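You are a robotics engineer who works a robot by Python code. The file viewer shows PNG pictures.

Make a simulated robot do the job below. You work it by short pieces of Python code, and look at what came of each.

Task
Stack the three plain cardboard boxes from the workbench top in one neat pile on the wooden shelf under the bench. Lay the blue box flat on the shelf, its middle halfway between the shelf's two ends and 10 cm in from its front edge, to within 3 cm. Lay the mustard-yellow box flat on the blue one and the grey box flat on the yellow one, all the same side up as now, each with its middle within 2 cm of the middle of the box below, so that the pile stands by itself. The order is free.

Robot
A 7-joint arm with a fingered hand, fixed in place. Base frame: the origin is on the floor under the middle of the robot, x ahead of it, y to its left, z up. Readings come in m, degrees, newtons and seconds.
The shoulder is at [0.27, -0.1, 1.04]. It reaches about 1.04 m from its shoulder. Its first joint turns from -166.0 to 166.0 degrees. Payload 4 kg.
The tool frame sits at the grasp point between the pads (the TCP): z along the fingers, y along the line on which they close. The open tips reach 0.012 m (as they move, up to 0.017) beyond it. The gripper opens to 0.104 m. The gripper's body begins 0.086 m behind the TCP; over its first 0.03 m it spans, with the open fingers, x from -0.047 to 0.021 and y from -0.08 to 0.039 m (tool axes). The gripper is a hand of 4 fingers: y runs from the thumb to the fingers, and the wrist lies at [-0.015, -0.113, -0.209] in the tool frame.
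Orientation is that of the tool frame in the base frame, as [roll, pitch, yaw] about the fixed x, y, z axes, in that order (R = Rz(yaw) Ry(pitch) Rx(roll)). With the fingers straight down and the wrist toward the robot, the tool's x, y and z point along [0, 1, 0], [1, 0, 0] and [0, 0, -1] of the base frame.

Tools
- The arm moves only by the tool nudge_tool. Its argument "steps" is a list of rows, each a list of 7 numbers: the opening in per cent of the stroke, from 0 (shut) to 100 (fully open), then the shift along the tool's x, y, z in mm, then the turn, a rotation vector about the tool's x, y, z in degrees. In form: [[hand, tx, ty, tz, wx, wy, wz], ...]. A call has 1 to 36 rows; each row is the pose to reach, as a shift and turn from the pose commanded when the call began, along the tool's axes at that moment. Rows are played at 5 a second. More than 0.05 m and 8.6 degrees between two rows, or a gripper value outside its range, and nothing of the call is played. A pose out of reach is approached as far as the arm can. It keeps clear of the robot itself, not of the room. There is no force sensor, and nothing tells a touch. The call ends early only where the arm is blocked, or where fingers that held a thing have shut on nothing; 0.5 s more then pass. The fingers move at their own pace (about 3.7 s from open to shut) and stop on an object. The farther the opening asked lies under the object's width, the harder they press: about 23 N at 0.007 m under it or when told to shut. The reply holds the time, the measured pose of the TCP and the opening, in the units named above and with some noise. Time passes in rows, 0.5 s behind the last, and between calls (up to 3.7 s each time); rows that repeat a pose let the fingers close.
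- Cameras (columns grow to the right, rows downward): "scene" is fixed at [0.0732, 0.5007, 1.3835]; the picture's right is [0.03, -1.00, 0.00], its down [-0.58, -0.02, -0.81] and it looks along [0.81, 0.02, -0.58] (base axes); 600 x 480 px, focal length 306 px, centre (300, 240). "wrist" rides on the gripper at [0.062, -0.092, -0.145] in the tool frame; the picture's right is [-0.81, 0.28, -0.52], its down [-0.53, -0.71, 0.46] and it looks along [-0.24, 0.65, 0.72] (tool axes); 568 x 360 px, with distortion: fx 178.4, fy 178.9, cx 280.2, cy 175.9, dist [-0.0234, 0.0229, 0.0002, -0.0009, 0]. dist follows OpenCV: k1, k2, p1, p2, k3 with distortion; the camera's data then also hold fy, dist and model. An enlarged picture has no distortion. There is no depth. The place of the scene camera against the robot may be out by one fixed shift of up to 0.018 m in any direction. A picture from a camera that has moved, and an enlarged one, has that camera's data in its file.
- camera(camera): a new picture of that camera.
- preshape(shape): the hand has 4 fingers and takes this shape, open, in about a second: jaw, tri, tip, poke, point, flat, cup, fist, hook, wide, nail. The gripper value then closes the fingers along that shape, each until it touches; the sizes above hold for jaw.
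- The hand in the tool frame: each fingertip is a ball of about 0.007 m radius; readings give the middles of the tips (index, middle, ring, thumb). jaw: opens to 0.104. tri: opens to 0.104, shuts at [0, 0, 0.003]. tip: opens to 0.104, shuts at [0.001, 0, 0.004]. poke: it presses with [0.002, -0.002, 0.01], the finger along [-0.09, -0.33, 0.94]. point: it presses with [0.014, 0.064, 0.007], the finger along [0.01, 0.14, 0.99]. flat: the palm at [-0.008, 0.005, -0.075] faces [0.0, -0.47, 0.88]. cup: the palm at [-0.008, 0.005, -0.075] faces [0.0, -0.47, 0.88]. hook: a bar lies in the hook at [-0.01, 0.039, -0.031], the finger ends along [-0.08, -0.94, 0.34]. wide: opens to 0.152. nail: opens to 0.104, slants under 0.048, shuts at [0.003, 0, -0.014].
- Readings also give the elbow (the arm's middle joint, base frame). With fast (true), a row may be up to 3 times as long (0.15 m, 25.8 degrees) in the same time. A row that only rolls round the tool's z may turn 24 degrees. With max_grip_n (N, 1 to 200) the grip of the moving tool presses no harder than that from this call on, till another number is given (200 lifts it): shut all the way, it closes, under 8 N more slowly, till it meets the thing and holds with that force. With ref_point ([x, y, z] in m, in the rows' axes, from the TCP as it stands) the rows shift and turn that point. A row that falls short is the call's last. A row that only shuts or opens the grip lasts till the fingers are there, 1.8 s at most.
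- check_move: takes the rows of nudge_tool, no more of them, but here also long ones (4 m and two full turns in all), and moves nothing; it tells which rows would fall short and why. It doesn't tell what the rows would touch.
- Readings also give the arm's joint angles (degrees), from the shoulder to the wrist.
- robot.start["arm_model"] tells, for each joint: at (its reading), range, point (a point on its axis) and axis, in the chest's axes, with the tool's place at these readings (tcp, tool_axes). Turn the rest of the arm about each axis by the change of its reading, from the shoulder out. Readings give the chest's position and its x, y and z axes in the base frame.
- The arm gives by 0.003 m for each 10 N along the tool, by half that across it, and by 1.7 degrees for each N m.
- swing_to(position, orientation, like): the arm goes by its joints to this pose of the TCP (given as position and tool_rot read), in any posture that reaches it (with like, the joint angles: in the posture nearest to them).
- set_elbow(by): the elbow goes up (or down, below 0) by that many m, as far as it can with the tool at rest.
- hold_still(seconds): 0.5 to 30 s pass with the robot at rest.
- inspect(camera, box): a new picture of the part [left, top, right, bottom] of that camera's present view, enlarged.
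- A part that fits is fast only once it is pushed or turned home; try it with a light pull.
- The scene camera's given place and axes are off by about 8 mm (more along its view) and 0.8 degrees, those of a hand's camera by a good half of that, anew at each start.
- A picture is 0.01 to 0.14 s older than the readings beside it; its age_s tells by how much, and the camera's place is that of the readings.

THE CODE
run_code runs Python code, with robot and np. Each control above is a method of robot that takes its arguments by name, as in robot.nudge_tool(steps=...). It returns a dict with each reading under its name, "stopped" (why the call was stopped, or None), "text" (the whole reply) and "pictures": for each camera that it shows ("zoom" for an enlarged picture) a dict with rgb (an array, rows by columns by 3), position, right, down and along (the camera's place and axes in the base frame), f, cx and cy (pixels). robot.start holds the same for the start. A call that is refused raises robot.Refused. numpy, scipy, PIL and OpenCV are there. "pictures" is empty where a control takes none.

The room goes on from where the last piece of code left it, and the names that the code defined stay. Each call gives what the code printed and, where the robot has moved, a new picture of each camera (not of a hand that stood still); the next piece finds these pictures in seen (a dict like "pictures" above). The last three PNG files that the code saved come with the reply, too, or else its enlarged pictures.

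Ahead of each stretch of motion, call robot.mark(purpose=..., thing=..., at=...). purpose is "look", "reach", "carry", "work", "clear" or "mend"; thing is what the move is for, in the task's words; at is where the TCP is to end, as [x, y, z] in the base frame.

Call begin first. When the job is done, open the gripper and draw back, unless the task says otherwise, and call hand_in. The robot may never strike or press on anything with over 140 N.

Request:
begin()

```text
The code runs in /workdir/runs/start0.
clock: 0.0
position: [0.4792, 0.3259, 1.182]
tool_rot: [-179.9, 0.0, 89.9]
finger_gap: 0.1037
shape: jaw
fingertips: [[0.006, 0.0579, 0.0024], [-0.0108, 0.0586, 0.0036], [-0.0281, 0.0595, 0.0002], [0.0006, -0.0594, 0.0022]]
joint angles: [-76.5, 1.3, 0.6, 105.5, -39.0, 69.0, 90.2]
elbow: [0.2811, -0.0526, 1.4634]
chest position: [0.2725, -0.0004, 1.0383]
chest axes: [[1.0, -0.0004, -0.0013], [0.0004, 1.0, 0.0001], [0.0013, -0.0001, 1.0]]
at 0 s; pictures: scene, wrist
```

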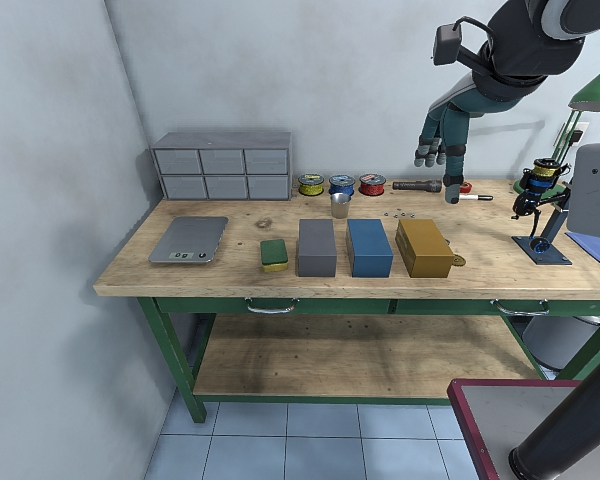

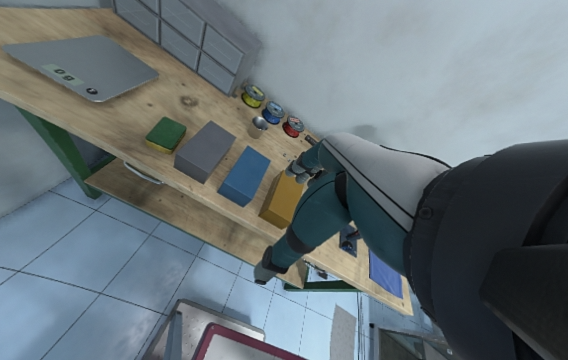

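```python
import json
from PIL import Image
s=robot.start
for k,v in s.items():
    if k!='pictures': print(k, v)
for c,p in s['pictures'].items():
    print(c,{k:v for k,v in p.items() if k!='rgb'})
Image.fromarray(s['pictures']['scene']['rgb']).resize((1500,1200),Image.LANCZOS).save('scene0.png')
Image.fromarray(s['pictures']['wrist']['rgb']).resize((1704,1080),Image.LANCZOS).save('wrist0.png')
```

```text
stopped None
text clock: 0.0
position: [0.4792, 0.3259, 1.182]
tool_rot: [-179.9, 0.0, 89.9]
finger_gap: 0.1037
shape: jaw
fingertips: [[0.006, 0.0579, 0.0024], [-0.0108, 0.0586, 0.0036], [-0.0281, 0.0595, 0.0002], [0.0006, -0.0594, 0.0022]]
joint angles: [-76.5, 1.3, 0.6, 105.5, -39.0, 69.0, 90.2]
elbow: [0.2811, -0.0526, 1.4634]
chest position: [0.2725, -0.0004, 1.0383]
chest axes: [[1.0, -0.0004, -0.0013], [0.0004, 1.0, 0.0001], [0.0013, -0.0001, 1.0]]
clock 0.0
position [0.4792, 0.3259, 1.182]
tool_rot [-179.9, 0.0, 89.9]
finger_gap 0.1037
shape jaw
fingertips [[0.006, 0.0579, 0.0024], [-0.0108, 0.0586, 0.0036], [-0.0281, 0.0595, 0.0002], [0.0006, -0.0594, 0.0022]]
joint angles [-76.5, 1.3, 0.6, 105.5, -39.0, 69.0, 90.2]
elbow [0.2811, -0.0526, 1.4634]
chest position [0.2725, -0.0004, 1.0383]
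chest axes [[1.0, -0.0004, -0.0013], [0.0004, 1.0, 0.0001], [0.0013, -0.0001, 1.0]]
arm_model {'at': [-76.47, 1.28, 0.64, 105.51, -38.98, 68.97, 90.23], 'range': [[-164.0, 164.0], [-84.0, 118.0], [-147.0, 147.0], [2.0, 147.0], [-164.0, 164.0], [-115.0, 115.0], [-172.0, 172.0]], 'point': [[-0.0012, -0.1, -0.1429], [-0.0014, -0.0999, 0.0011], [-0.0009, -0.0972, 0.1282], [0.0092, -0.0517, 0.4241], [0.0375, 0.0719, 0.4277], [0.0921, 0.3105, 0.3539], [0.1344, 0.3105, 0.2981]], 'axis': [[0.0013, -0.0001, -1.0], [-0.9722, 0.234, -0.0013], [0.0039, 0.0218, 0.9998], [-0.9748, 0.2231, -0.0011], [0.2139, 0.9333, -0.2886], [-0.7976, -0.0037, -0.6031], [0.6031, -0.0004, -0.7976]], 'slides': [False, False, False, False, False, False, False], 'tcp': [0.206, 0.3254, 0.1449], 'tool_axes': [[0.0005, 1.0, -0.0001], [1.0, -0.0005, 0.0016], [0.0016, -0.0001, -1.0]]}
scene {'position': array([0.0732, 0.5007, 1.3835]), 'right': array([ 0.0295, -0.9996,  0.    ]), 'down': array([-0.5799, -0.0171, -0.8145]), 'along': array([ 0.8141,  0.0241, -0.5802]), 'f': 305.8, 'cx': 300.0, 'cy': 240.0, 'age_s': 0.094}
wrist {'position': array([0.3892, 0.387 , 1.3294]), 'right': array([ 0.2735, -0.8119,  0.5158]), 'down': array([-0.7142, -0.5306, -0.4564]), 'along': array([ 0.6442, -0.2435, -0.7251]), 'f': 178.4, 'cx': 280.2, 'cy': 175.9, 'fy': 178.9, 'dist': array([-0.0234,  0.0229,  0.0002, -0.0009,  0.    ]), 'model': 'radial', 'age_s': 0.037}
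at 0 s; pictures: scene0.png, wrist0.png
```

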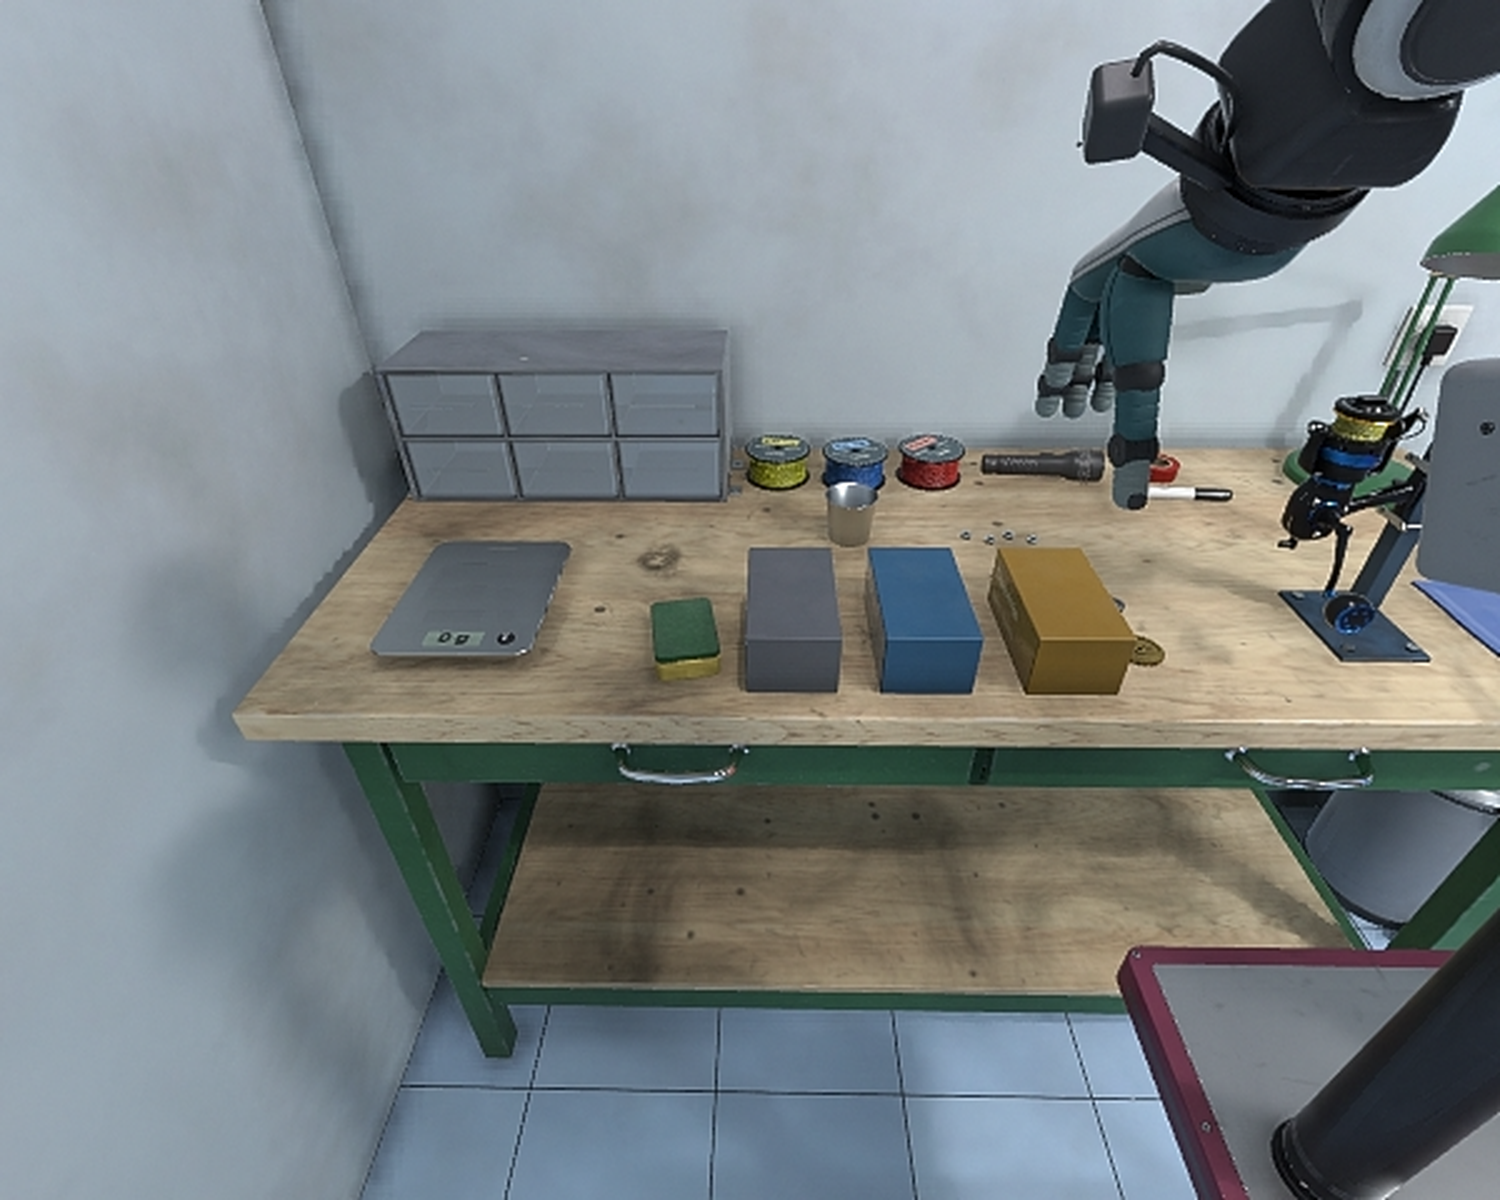

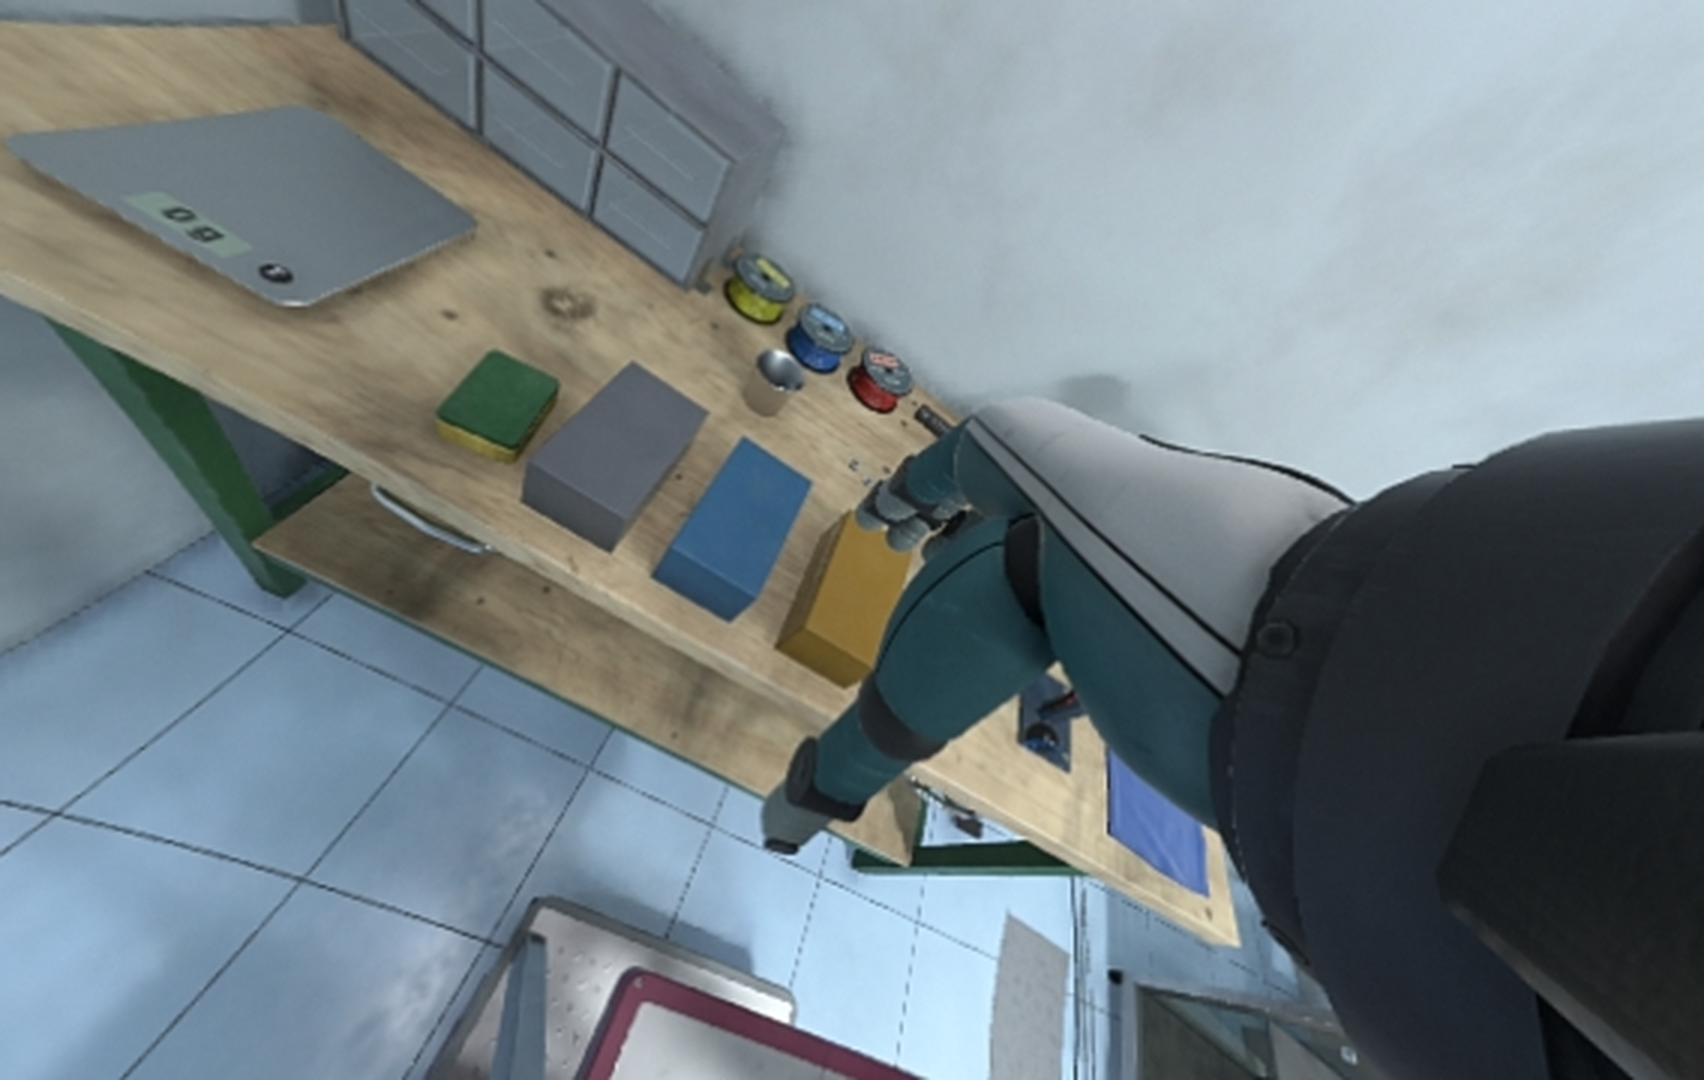

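```python
import cv2
from scipy.spatial.transform import Rotation as Rot
Z={}
def zoom(cam,box,name):
    r=robot.inspect(camera=cam,box=box)
    p=r['pictures']['zoom']; Z[name]=p
    Image.fromarray(p['rgb']).save(name+'.png')
    print(name,p['rgb'].shape,{k:(np.round(v,4) if not isinstance(v,str) else v) for k,v in p.items() if k!='rgb'})
    return p
zoom('scene',[285,190,475,310],'s_box')
zoom('wrist',[160,105,320,240],'w_box')
```

```text
s_box (480, 600, 3) {'position': array([0.0732, 0.5007, 1.3835]), 'right': array([ 0.0295, -0.9996,  0.    ]), 'down': array([-0.5799, -0.0171, -0.8145]), 'along': array([ 0.8141,  0.0241, -0.5802]), 'f': np.float64(965.8), 'cx': np.float64(47.4), 'cy': np.float64(208.4), 'age_s': np.float64(0.094)}
w_box (357, 568, 3) {'position': array([0.3892, 0.387 , 1.3294]), 'right': array([ 0.2735, -0.8119,  0.5158]), 'down': array([-0.7142, -0.5306, -0.4564]), 'along': array([ 0.6442, -0.2435, -0.7251]), 'f': np.float64(471.4), 'cx': np.float64(390.6), 'cy': np.float64(187.8), 'age_s': np.float64(0.037)}
at 0 s; pictures: s_box.png, w_box.png
```

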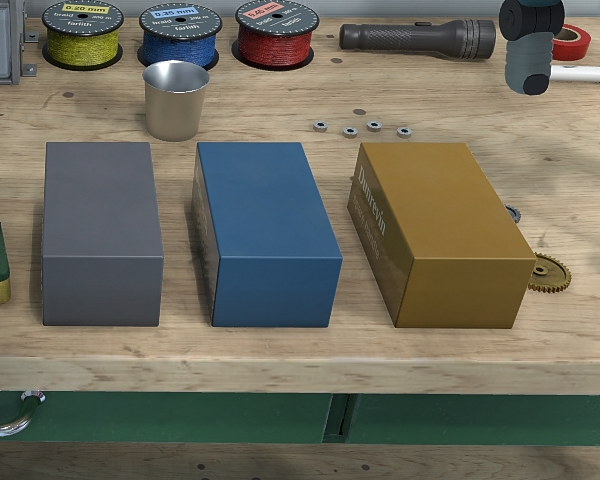

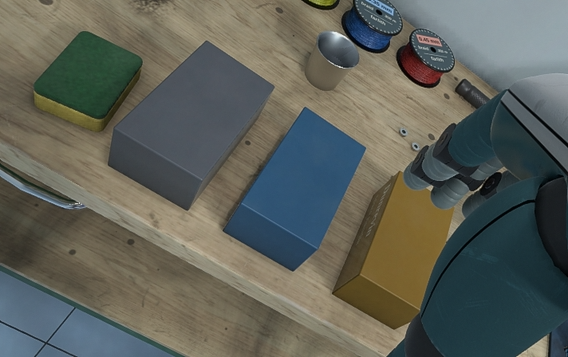

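```python
def ray(p,uv):
    u,v=uv
    if 'dist' in p and p.get('dist') is not None:
        K=np.array([[p['f'],0,p['cx']],[0,p.get('fy',p['f']),p['cy']],[0,0,1.]])
        x,y=cv2.undistortPointsIter(np.array([[[u,v]]],float),K,np.array(p['dist'],float),None,None,(3,100,1e-9))[0,0]
    else:
        x=(u-p['cx'])/p['f']; y=(v-p['cy'])/p['f']
    d=np.array(p['along'])+x*np.array(p['right'])+y*np.array(p['down'])
    return np.array(p['position'],float), d/np.linalg.norm(d)
def proj(p,X):
    X=np.atleast_2d(np.array(X,float))-p['position']
    c=np.stack([X@p['right'],X@p['down'],X@p['along']],1)
    x=c[:,0]/c[:,2]; y=c[:,1]/c[:,2]
    if 'dist' in p and p.get('dist') is not None:
        k1,k2,p1,p2,k3=p['dist']; r2=x*x+y*y; k=1+k1*r2+k2*r2*r2+k3*r2**3
        x,y=x*k+2*p1*x*y+p2*(r2+2*x*x), y*k+p1*(r2+2*y*y)+2*p2*x*y
    return np.stack([p['cx']+p['f']*x,p['cy']+p.get('fy',p['f'])*y],1)
def tri(*obs):
    A=np.zeros((3,3));b=np.zeros(3);rs=[]
    for p,uv in obs:
        o,d=ray(p,uv);M=np.eye(3)-np.outer(d,d);A+=M;b+=M@o;rs.append((o,M))
    X=np.linalg.solve(A,b)
    return X,[np.linalg.norm(M@(X-o)) for o,M in rs]
def onz(p,uv,z):
    o,d=ray(p,uv);return o+d*(z-o[2])/d[2]
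def onx(p,uv,x):
    o,d=ray(p,uv);return o+d*(x-o[0])/d[0]
np.set_printoptions(precision=4,suppress=True,linewidth=160)
pairs={'g_bl':((47,142),(207,40)),'g_br':((149.5,142),(275,87)),'g_fl':((42,256),(113,128)),'g_fr':((163,256),(206,183)),'g_fl0':((43,325),(108,163)),'g_fr0':((159,325),(189,209.5)),
'b_bl':((197,142),(306,107)),'b_br':((301,142),(366,148)),'b_fl':((219,257),(240,204)),'b_fr':((342.5,258),(318,251)),'b_fl0':((211,326),(224,231)),'b_fr0':((328,327),(293,271)),
'y_bl':((361,143),(400,172)),'y_fl':((413,258),(359,274)),'y_fl0':((395,327),(332,293)),'y_fr0':((512,328),(394,329))}
for k,(a,b) in pairs.items():
    print(k,*tri((Z['s_box'],a),(Z['w_box'],b)))
zoom('scene',[120,280,260,430],'s_shl')
zoom('wrist',[60,130,160,215],'w_shl')
zoom('wrist',[260,240,420,330],'w_shr')
```

```text
g_bl [0.7679 0.5133 0.9493] [np.float64(0.010729691364887552), np.float64(0.01072969136488745)]
g_br [0.7485 0.4289 0.965 ] [np.float64(0.009453019117877833), np.float64(0.009453019117877803)]
g_fl [0.621  0.5143 0.9451] [np.float64(0.00800254206425012), np.float64(0.008002542064250133)]
g_fr [0.6149 0.427  0.9535] [np.float64(0.007980466604723206), np.float64(0.007980466604723398)]
g_fl0 [0.6254 0.515  0.8753] [np.float64(0.006425055667920106), np.float64(0.006425055667919867)]
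g_fr0 [0.6182 0.4279 0.8861] [np.float64(0.004892767295254575), np.float64(0.00489276729525443)]
b_bl [0.7431 0.3914 0.9702] [np.float64(0.008653613964388733), np.float64(0.008653613964388606)]
b_br [0.7229 0.3166 0.9867] [np.float64(0.0051123228157804075), np.float64(0.005112322815780359)]
b_fl [0.6085 0.3909 0.9603] [np.float64(0.005273766114657098), np.float64(0.005273766114657017)]
b_fr [0.6004 0.3105 0.9695] [np.float64(0.002466389213856215), np.float64(0.002466389213856161)]
b_fl0 [0.6145 0.3892 0.8899] [np.float64(0.0049783852786419265), np.float64(0.00497838527864195)]
b_fr0 [0.6067 0.3087 0.9002] [np.float64(0.0013181318570306675), np.float64(0.001318131857030728)]
y_bl [0.7146 0.2742 0.9927] [np.float64(0.0038153060335432013), np.float64(0.003815306033543176)]
y_fl [0.5989 0.2659 0.9724] [np.float64(5.482851320054664e-05), np.float64(5.4828513200581055e-05)]
y_fl0 [0.6045 0.2624 0.9038] [np.float64(8.327447836992213e-05), np.float64(8.327447836998339e-05)]
y_fr0 [0.6008 0.1837 0.9084] [np.float64(0.0028291728790607157), np.float64(0.002829172879060651)]
s_shl (480, 600, 3) {'position': array([0.0732, 0.5007, 1.3835]), 'right': array([ 0.0295, -0.9996,  0.    ]), 'down': array([-0.5799, -0.0171, -0.8145]), 'along': array([ 0.8141,  0.0241, -0.5802]), 'f': np.float64(978.6), 'cx': np.float64(652.0), 'cy': np.float64(-128.0), 'age_s': np.float64(0.094)}
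w_shl (357, 568, 3) {'position': array([0.3892, 0.387 , 1.3294]), 'right': array([ 0.2735, -0.8119,  0.5158]), 'down': array([-0.7142, -0.5306, -0.4564]), 'along': array([ 0.6442, -0.2435, -0.7251]), 'f': np.float64(748.1), 'cx': np.float64(990.3), 'cy': np.float64(193.0), 'age_s': np.float64(0.037)}
w_shr (357, 568, 3) {'position': array([0.3892, 0.387 , 1.3294]), 'right': array([ 0.2735, -0.8119,  0.5158]), 'down': array([-0.7142, -0.5306, -0.4564]), 'along': array([ 0.6442, -0.2435, -0.7251]), 'f': np.float64(629.3), 'cx': np.float64(71.5), 'cy': np.float64(-206.5), 'age_s': np.float64(0.037)}
at 0 s; pictures: s_shl.png, w_shl.png, w_shr.png
```

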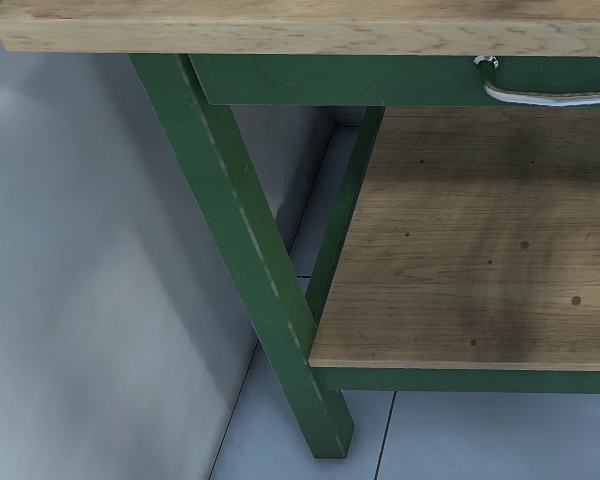

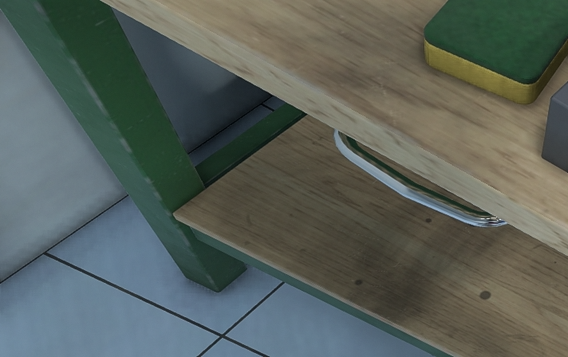

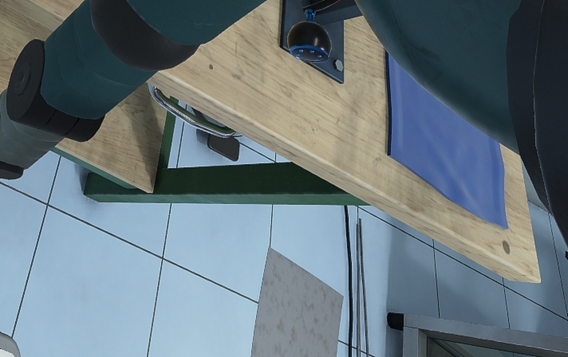

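```python
def mosaic(cam,k=4,box=None):
    W,H=(600,480) if cam=='scene' else (568,360)
    if box is None: box=[0,0,W,H]
    tw,th=W/k,H/k
    nx=int(np.ceil((box[2]-box[0])/tw-1e-6)); ny=int(np.ceil((box[3]-box[1])/th-1e-6))
    if cam=='wrist': nx+=1; ny+=1
    xs=np.linspace(box[0],box[2]-tw,nx); ys=np.linspace(box[1],box[3]-th,ny)
    f0,cx0,cy0=(305.8,300,240) if cam=='scene' else (178.4,280.2,175.9)
    F=f0*k; CX=(cx0-box[0])*k; CY=(cy0-box[1])*k
    OW,OH=int((box[2]-box[0])*k),int((box[3]-box[1])*k)
    acc=np.zeros((OH,OW,3),np.float32); wt=np.zeros((OH,OW),np.float32)
    for y in ys:
        for x in xs:
            p=robot.inspect(camera=cam,box=[float(x),float(y),float(x+tw),float(y+th)])['pictures']['zoom']
            s=F/p['f']
            # pixel centres: continuous coordinate = index+0.5
            M=np.array([[s,0,CX-s*p['cx']+0.5*s-0.5],[0,s,CY-s*p['cy']+0.5*s-0.5]])
            acc+=cv2.warpAffine(p['rgb'].astype(np.float32),M,(OW,OH))
            wt+=cv2.warpAffine(np.ones(p['rgb'].shape[:2],np.float32),M,(OW,OH))
    img=(acc/np.maximum(wt,1e-3)[...,None]).clip(0,255).astype(np.uint8)
    return dict(rgb=img,position=np.array(p['position']),right=np.array(p['right']),down=np.array(p['down']),along=np.array(p['along']),f=F,cx=CX,cy=CY)
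import time
t=time.time()
S0=mosaic('scene',4); print(time.time()-t)
W0=mosaic('wrist',4); print(time.time()-t)
Image.fromarray(S0['rgb']).save('S0.png');Image.fromarray(W0['rgb']).save('W0.png')
```

```text
5.128541469573975
12.028570890426636
at 0 s; pictures: none, as the robot has not moved
```

View /workdir/runs/start0/S0.png

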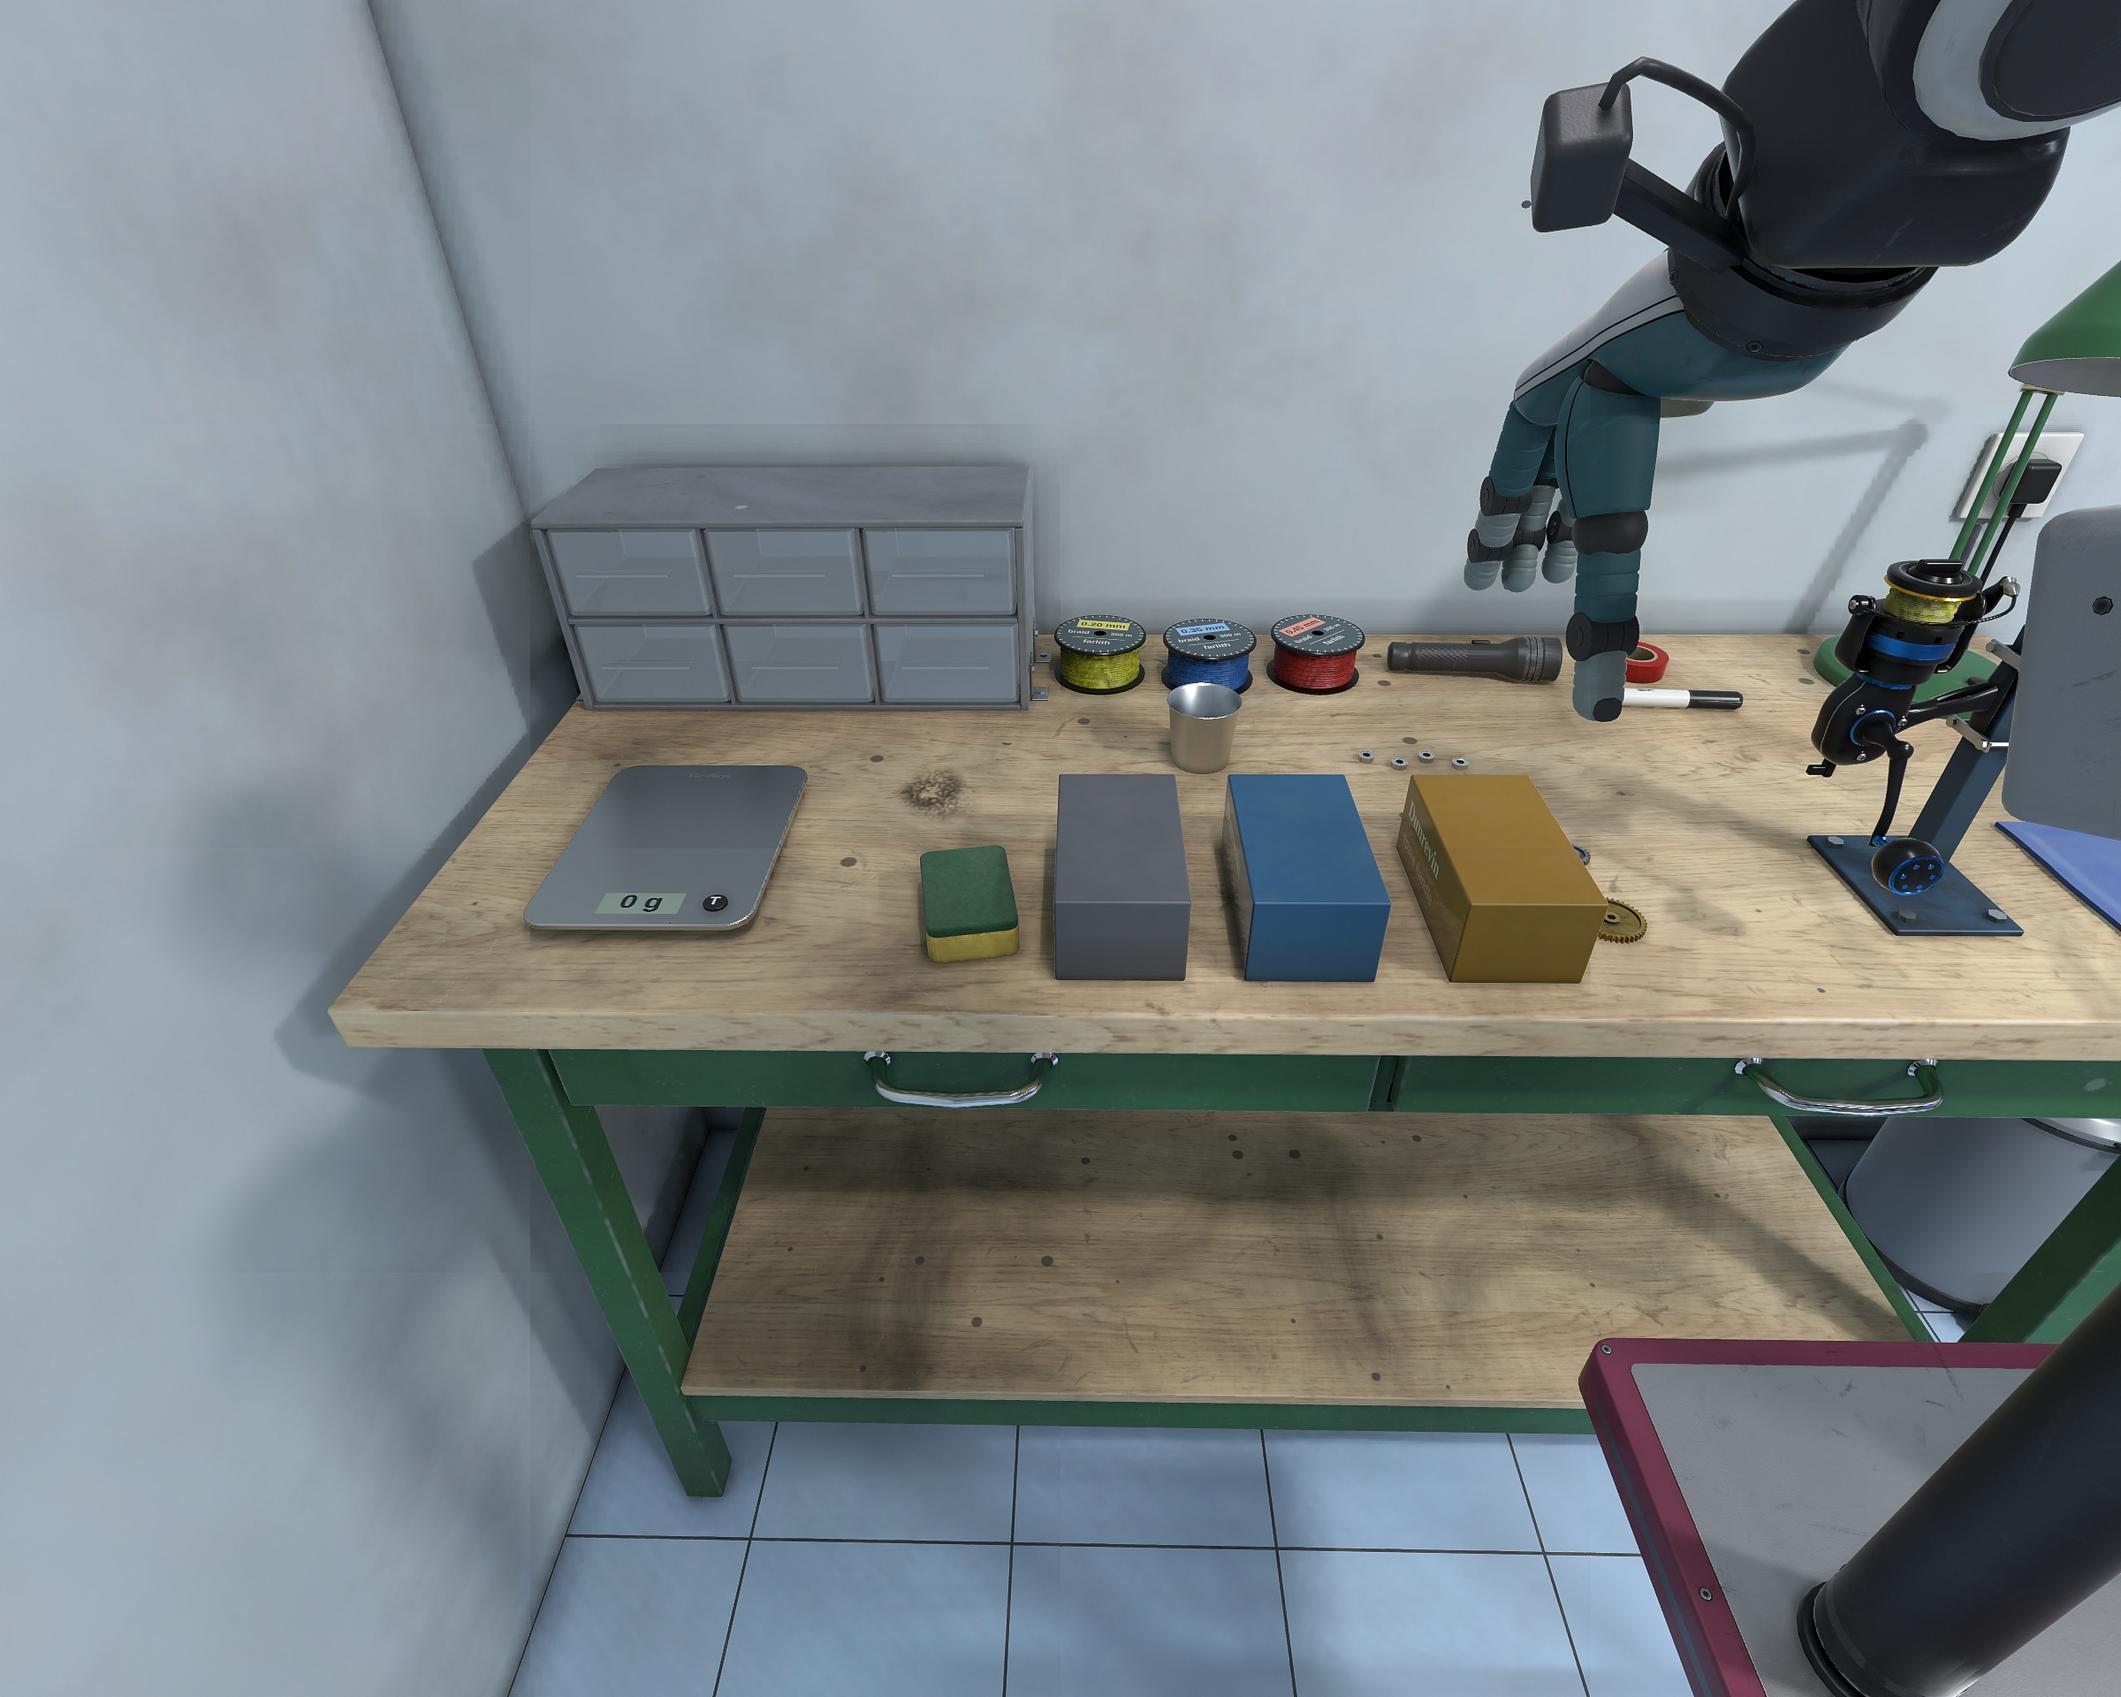

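View /workdir/runs/start0/W0.png

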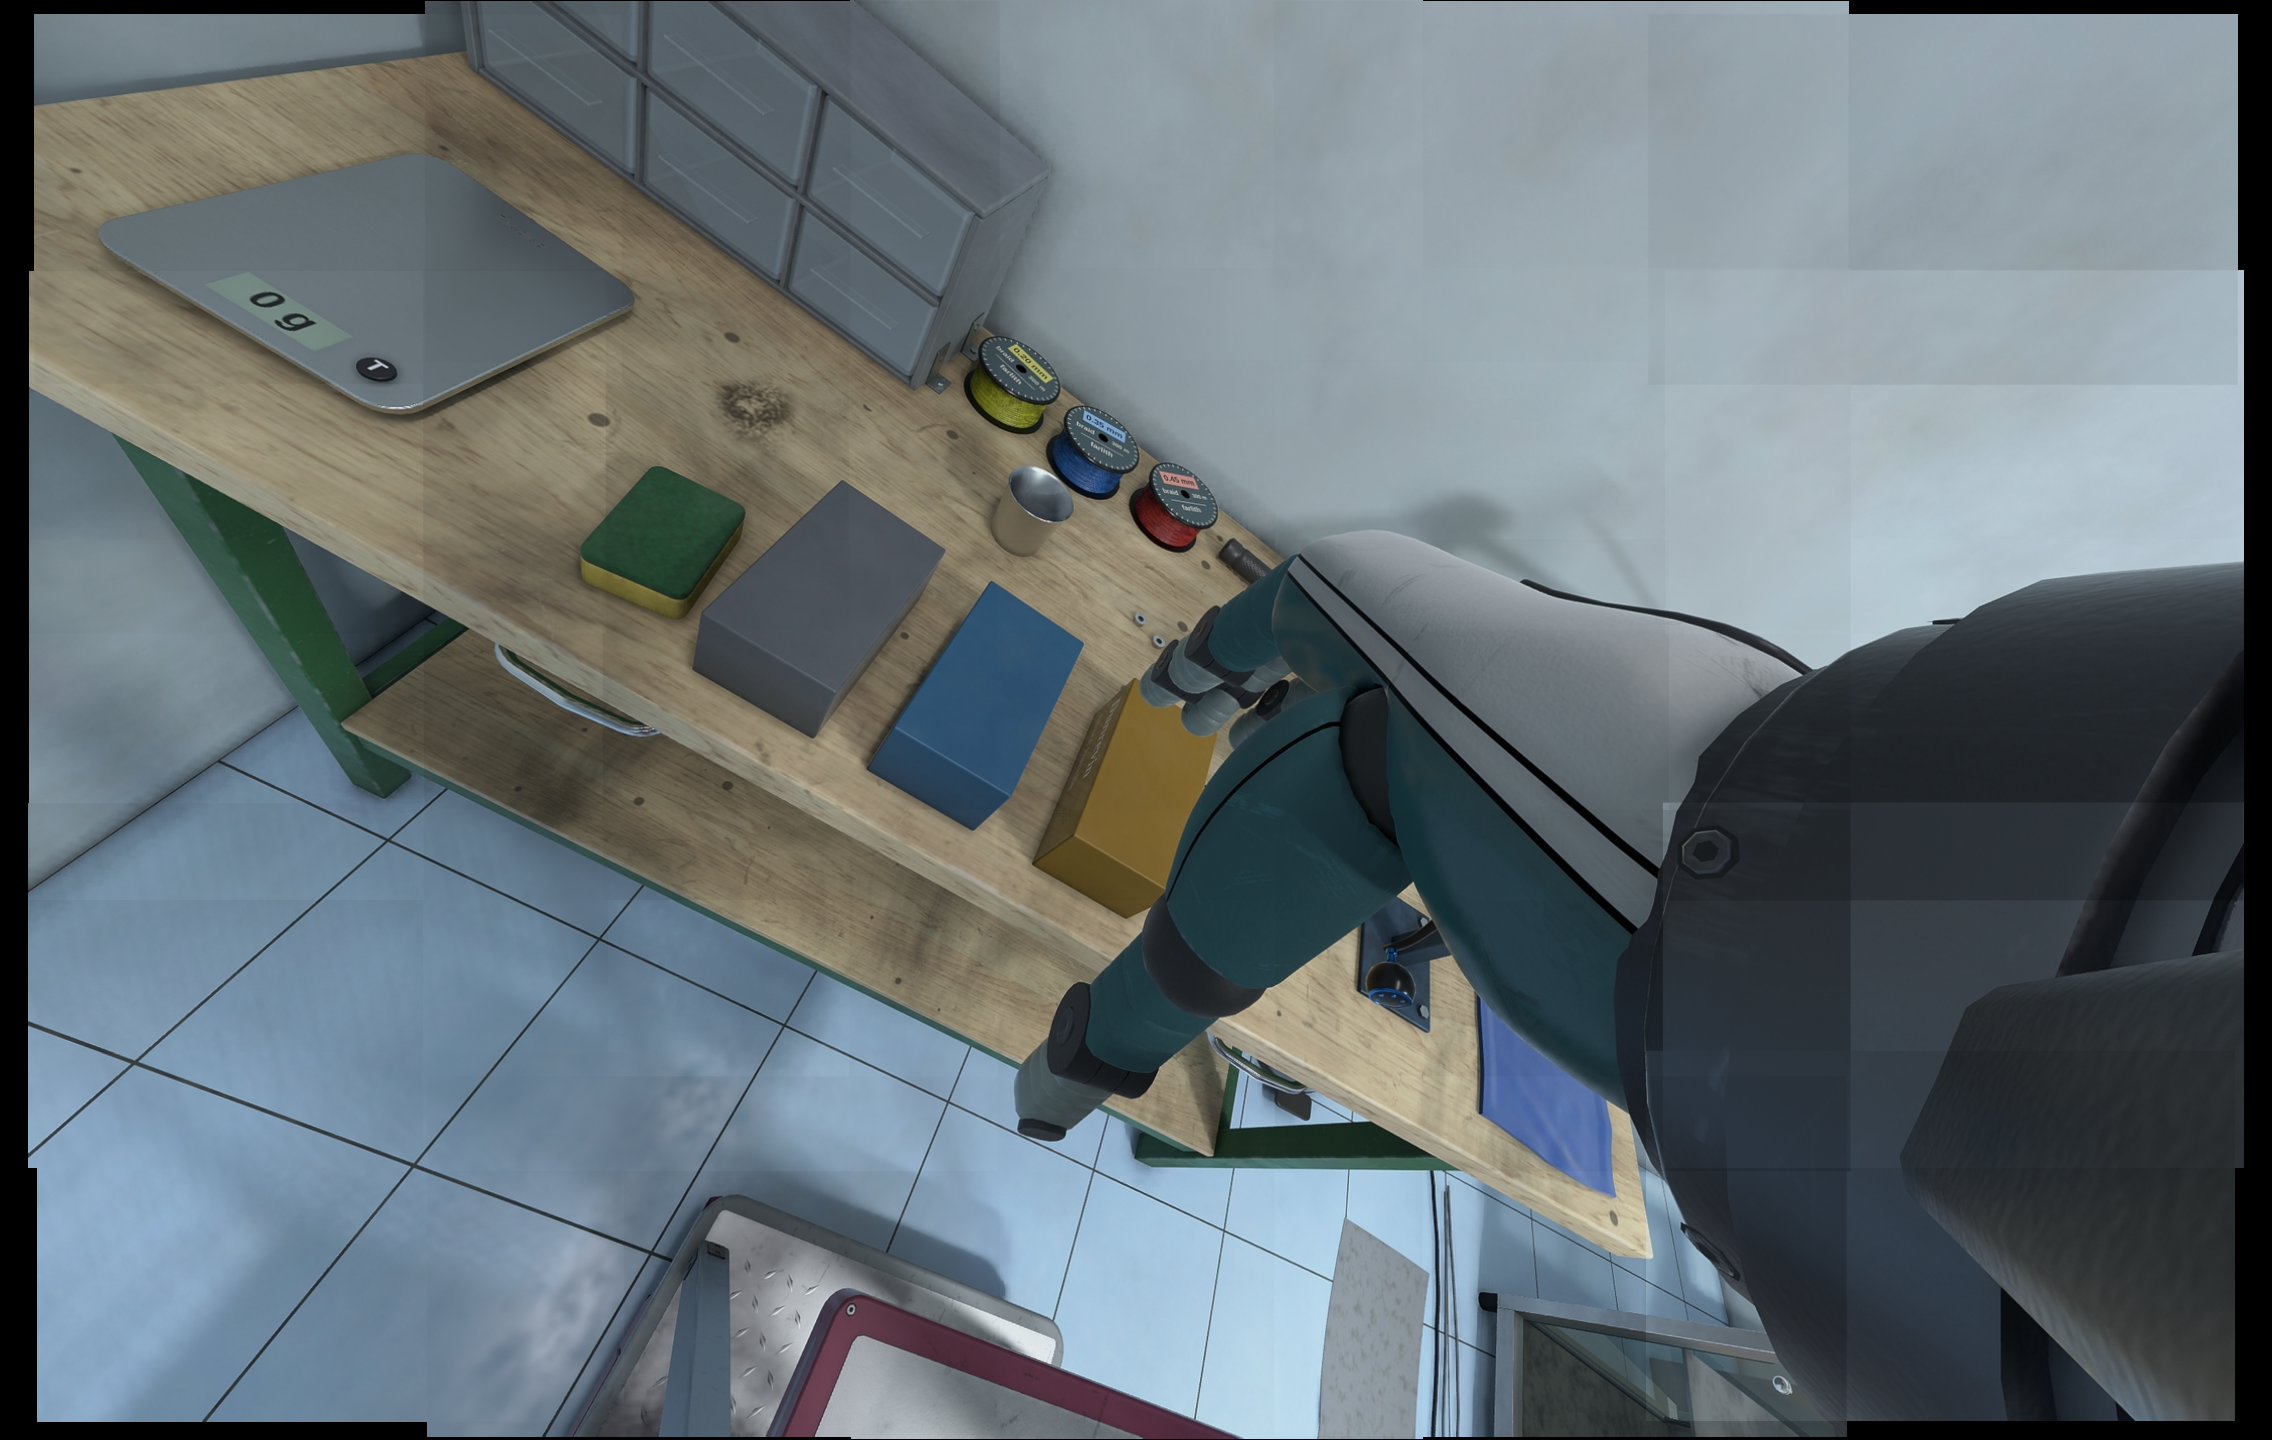

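```python
from scipy.optimize import least_squares
ks=2400/2156
def sS(u,v): return (u*ks+0.5,v*ks+0.5)
def sW(u,v): return (u+0.5,v+0.5)
def Rt(r): return Rot.from_euler('xyz',r['tool_rot'],degrees=True).as_matrix()
R0=Rt(s);P0=np.array(s['position'])
# observations: name -> list of (picture, cam, uv, sigma px)
OBS={}
def add(n,p,cam,uv,sig=1.5): OBS.setdefault(n,[]).append((p,cam,np.array(uv,float),sig))
L={'T_k1':((862,876),(598,420)),'T_k2':((891,771),(732,337)),'T_k3':((1101,733),(952,434)),'T_k4':((1433,752),(1184,626)),'T_k5':((482,918),(76,171)),'T_k6':((1851,1007),(1278,1013)),
'H_k1':((1064,1281),(727,786)),'H_k2':((992,1344),(639,801)),'H_k3':((877,1391),(517,789)),'H_k4':((934,1281),(584,729)),'H_k5':((1398,1399),(898,981)),'H_k6':((1472,1410),(938,1010)),'H_k7':((1356,1342),(871,917)),
'H_fl':((693,1410),(342,724)),'H_fr':(None,(1213,1156)),
'F_0_0':((763,1564),(387,841)),'F_0_1':((1029,1569),(599,939)),'F_0_2':((1298,1574),(785,1025)),'F_0_3':((1570,1579),(948,1101)),'F_0_4':(None,(1094,1169)),'F_0_5':(None,(1225,1231)),
'F_1_0':(None,(135,1062)),'F_1_1':(None,(414,1165)),'F_1_2':(None,(653,1253)),
'X_T':((727,917),(377,368)),'X_s1':((1118,644),(1021,369)),'X_s2':((1229,648),(1103,437)),'X_s3':((1339,644),(1185,494)),'X_stand':((1633,1371),(851,1309)),'X_hs':((1783,353),(1708,851)),'X_bolt':((2030,930),(1424,1011)),'X_n1':((1388,767),(1140,618)),'X_n2':((1422,774),(1159,640))}
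for n,(a,b) in L.items():
    if a: add(n,S0,'s',sS(*a))
    if b: add(n,W0,'w',sW(*b))
for k,(a,b) in pairs.items():
    add('B_'+k,Z['s_box'],'s',np.array(a)+0.5,1.5); add('B_'+k,Z['w_box'],'w',np.array(b)+0.5,1.2)
KN={}
for i,(a,b) in enumerate([((1506,583),(1163,685)),((1543,584),(1203,716)),((1585,576),(1250,730)),((1623,707),(1048,1103))]):
    n='K_tip%d'%i; KN[n]=P0+R0@np.array(s['fingertips'][i]); add(n,S0,'s',sS(*a),5); add(n,W0,'w',sW(*b),6)
def corr(p,d):
    A=np.stack([p['right'],p['down'],p['along']],1)
    U,_,Vt=np.linalg.svd(A);A=U@Vt
    A2=A@Rot.from_rotvec(d[3:6]).as_matrix()
    q=dict(p);q['position']=np.array(p['position'])+A@d[:3];q['right'],q['down'],q['along']=A2.T
    return q
def boxpt(b,dim,zt,c):
    sx=1 if c[0]=='b' else -1; sy=1 if c[1]=='l' else -1
    ca,sa=np.cos(b[2]),np.sin(b[2]);lx,ly=sx*dim[0]/2,sy*dim[1]/2
    return np.array([b[0]+ca*lx-sa*ly,b[1]+sa*lx+ca*ly,zt+(0 if c.endswith('0') else dim[2])])
def BA(verbose=True):
    P={'s':np.zeros(6),'w':np.zeros(6),'zt':np.array([.88]),'zs':np.array([.25]),'tile':np.array([.55,1.,0,.3]),'dim':np.array([.15,.085,.07]),'g':np.array([.7,.47,0]),'b':np.array([.7,.34,0]),'y':np.array([.7,.21,0])}
    for n,o in OBS.items():
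        if n[0]=='T': P[n]=onz(o[0][0],o[0][2],.88)[:2]
        if n[0]=='H': P[n]=onz(o[0][0],o[0][2],.25)[:2]
        if n[0]=='X': P[n]=tri(*[(a[0],a[2]) for a in o])[0]
    keys=list(P);idx=np.cumsum([0]+[len(P[k]) for k in keys])
    un=lambda x:{k:x[idx[i]:idx[i+1]] for i,k in enumerate(keys)}
    def pt(n,Q):
        if n[0]=='T':return np.r_[Q[n],Q['zt']]
        if n[0]=='H':return np.r_[Q[n],Q['zs']]
        if n[0]=='X':return Q[n]
        if n[0]=='K':return KN[n]
        if n[0]=='F':
            _,i,j=n.split('_');x,y,a,t=Q['tile'];i=-int(i)*t;j=-int(j)*t
            return np.array([x+np.cos(a)*i-np.sin(a)*j,y+np.sin(a)*i+np.cos(a)*j,0])
        if n[0]=='B':
            _,b,c=n.split('_');return boxpt(Q[b],Q['dim'],Q['zt'][0],c)
    def res(x,show=False):
        Q=un(x);r=[Q['s'][:3]/.012,Q['s'][3:]/np.radians(.8),Q['w'][:3]/.004,Q['w'][3:]/np.radians(.5)]
        cache={}
        for n,o in OBS.items():
            X=pt(n,Q);e=[]
            for p,c,uv,sg in o:
                if id(p) not in cache: cache[id(p)]=corr(p,Q[c])
                e.append(proj(cache[id(p)],X)[0]-uv);r.append(e[-1]/sg)
            if show: print(n,X,np.round(np.concatenate(e),1))
        return np.concatenate(r)
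    sol=least_squares(res,np.concatenate([P[k] for k in keys]),loss='soft_l1',f_scale=2)
    Q=un(sol.x);sd=un(np.sqrt(np.diag(np.linalg.inv(sol.jac.T@sol.jac))))
    if verbose: res(sol.x,True)
    for k in keys[:9]: print(k,Q[k],'+-',sd[k])
    return Q
Q=BA()
```

```text
T_k1 [0.7656 0.6867 0.854 ] [ 0.6  0.5 -0.2 -0.8]
T_k2 [0.9222 0.6884 0.854 ] [ 0.7 -0.1 -0.5 -0.4]
T_k3 [0.9894 0.5021 0.854 ] [ 0.4 -0.4 -0.5 -0. ]
T_k4 [0.9527 0.203  0.854 ] [ 0.5 -0.7 -1.   0.1]
T_k5 [0.7139 0.9589 0.854 ] [ 2.9  0.7 -0.6 -1.8]
T_k6 [0.622  0.0129 0.854 ] [-1.  -0.4  1.   1.4]
H_k1 [0.8099 0.5449 0.2522] [ 0.4  0.3 -0.3 -0.7]
H_k2 [0.7349 0.6198 0.2522] [ 0.7 -0.6 -1.2  0.1]
H_k3 [0.6817 0.7352 0.2522] [ 0.2 -0.  -0.2 -0.1]
H_k4 [0.8081 0.6973 0.2522] [-5.3  0.8 36.9  1.2]
H_k5 [0.6786 0.2002 0.2522] [ 0.3 -0.1 -0.5 -0.2]
H_k6 [0.6678 0.1287 0.2522] [-0.2  0.1  0.3  0.1]
H_k7 [0.7404 0.2366 0.2522] [-5.1 -0.4 24.7 12.2]
H_fl [0.6602 0.9197 0.2522] [ 1.2 -0.2 -1.2 -0.5]
H_fr [ 0.6539 -0.3766  0.2522] [-0. -0.]
F_0_0 [0.6166 0.8837 0.    ] [ 0.6  0.2  1.  -0.8]
F_0_1 [0.6153 0.5848 0.    ] [-0.1 -0.1  0.3 -0.3]
F_0_2 [0.6141 0.2858 0.    ] [-0.2 -0.3 -0.4  0.1]
F_0_3 [ 0.6128 -0.0131  0.    ] [ 0.1 -0.5  0.4  0.4]
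F_0_4 [ 0.6116 -0.3121  0.    ] [0.2 0.4]
F_0_5 [ 0.6103 -0.611   0.    ] [-0.1 -0.7]
F_1_0 [0.3176 0.885  0.    ] [-0.2  0.7]
F_1_1 [0.3164 0.586  0.    ] [-0.1  0.4]
F_1_2 [0.3151 0.2871 0.    ] [-1.6 -0.1]
X_T [0.6925 0.768  0.8723] [ 0.4  0.5 -0.  -0.5]
X_s1 [1.0919 0.4856 0.8959] [ 0.1  0.1 -0.  -0.2]
X_s2 [1.084  0.3773 0.8948] [-0.2 -0.2  0.1  0.3]
X_s3 [1.096  0.2677 0.8927] [-0.1 -0.   0.   0.1]
X_stand [0.3678 0.2547 0.8622] [-2.2  0.1  2.4  1.5]
X_hs [0.4603 0.2905 1.2873] [  1.8 -12.4  -1.9   0.4]
X_bolt [ 0.6938 -0.1477  0.8593] [-0.2  0.2  0.4  0.1]
X_n1 [0.9211 0.2509 0.8568] [-0.1 -0.   0.1  0.1]
X_n2 [0.9123 0.223  0.8549] [-0.1 -0.   0.1  0.1]
B_g_bl [0.7871 0.52   0.9208] [-0.4  0.5 -0.2 -0.1]
B_g_br [0.7867 0.4323 0.9208] [ 0.2  0.4  0.6 -0.8]
B_g_fl [0.6321 0.5207 0.9208] [-0.1  0.8  1.7 -0.9]
B_g_fr [0.6318 0.4329 0.9208] [ 0.6  1.  -2.6 -3.1]
B_g_fl0 [0.6321 0.5207 0.854 ] [ 0.5 -0.1  0.6  1.3]
B_g_fr0 [0.6318 0.4329 0.854 ] [-0.3  0.4 -0.1  0.9]
B_b_bl [0.7857 0.3921 0.9208] [ 0.2  0.9 -0.9 -0.3]
B_b_br [0.7851 0.3044 0.9208] [0.3 0.9 0.8 0.3]
B_b_fl [0.6307 0.3931 0.9208] [ 0.2  0.9  0.6 -1. ]
B_b_fr [0.6302 0.3053 0.9208] [-0.2  0.3  0.4 -1.6]
B_b_fl0 [0.6307 0.3931 0.854 ] [ 0.3  0.4 -1.2 -0.3]
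B_b_fr0 [0.6302 0.3053 0.854 ] [-0.3  0.   1.   0.7]
B_y_bl [0.7849 0.2542 0.9208] [ 0.1 -0.1  0.2 -1.2]
B_y_fl [0.63   0.2555 0.9208] [-0.5  0.5  0.6 -0.1]
B_y_fl0 [0.63   0.2555 0.854 ] [-0.9  0.3 -0.   0.5]
B_y_fr0 [0.6293 0.1677 0.854 ] [-0.2  0.1  1.   1. ]
K_tip0 [0.5371 0.3318 1.1795] [-4.6 -0.4  2.3 -1.2]
K_tip1 [0.5378 0.315  1.1783] [-2.5  0.5  3.7 -2.8]
K_tip2 [0.5387 0.2977 1.1817] [-1.9 -0.4  6.8  5.4]
K_tip3 [0.4198 0.3266 1.1799] [-3.   8.5  1.2  1.3]
s [ 0.0002  0.0104  0.0257 -0.0096  0.001   0.019 ] +- [0.0033 0.0027 0.0035 0.0048 0.0054 0.0041]
w [-0.0049 -0.0002  0.0001  0.0086 -0.004   0.001 ] +- [0.001  0.0015 0.0019 0.0055 0.004  0.0049]
zt [0.854] +- [0.0031]
zs [0.2522] +- [0.0048]
tile [ 0.6166  0.8837 -0.0042  0.299 ] +- [0.007  0.0036 0.0062 0.0005]
dim [0.1549 0.0878 0.0668] +- [0.0016 0.0008 0.0009]
g [ 0.7094  0.4765 -0.004 ] +- [0.0028 0.002  0.0078]
b [ 0.7079  0.3487 -0.006 ] +- [0.0027 0.0018 0.0078]
y [ 0.7071  0.211  -0.0083] +- [0.0028 0.0022 0.0094]
at 0 s; pictures: none, as the robot has not moved
```

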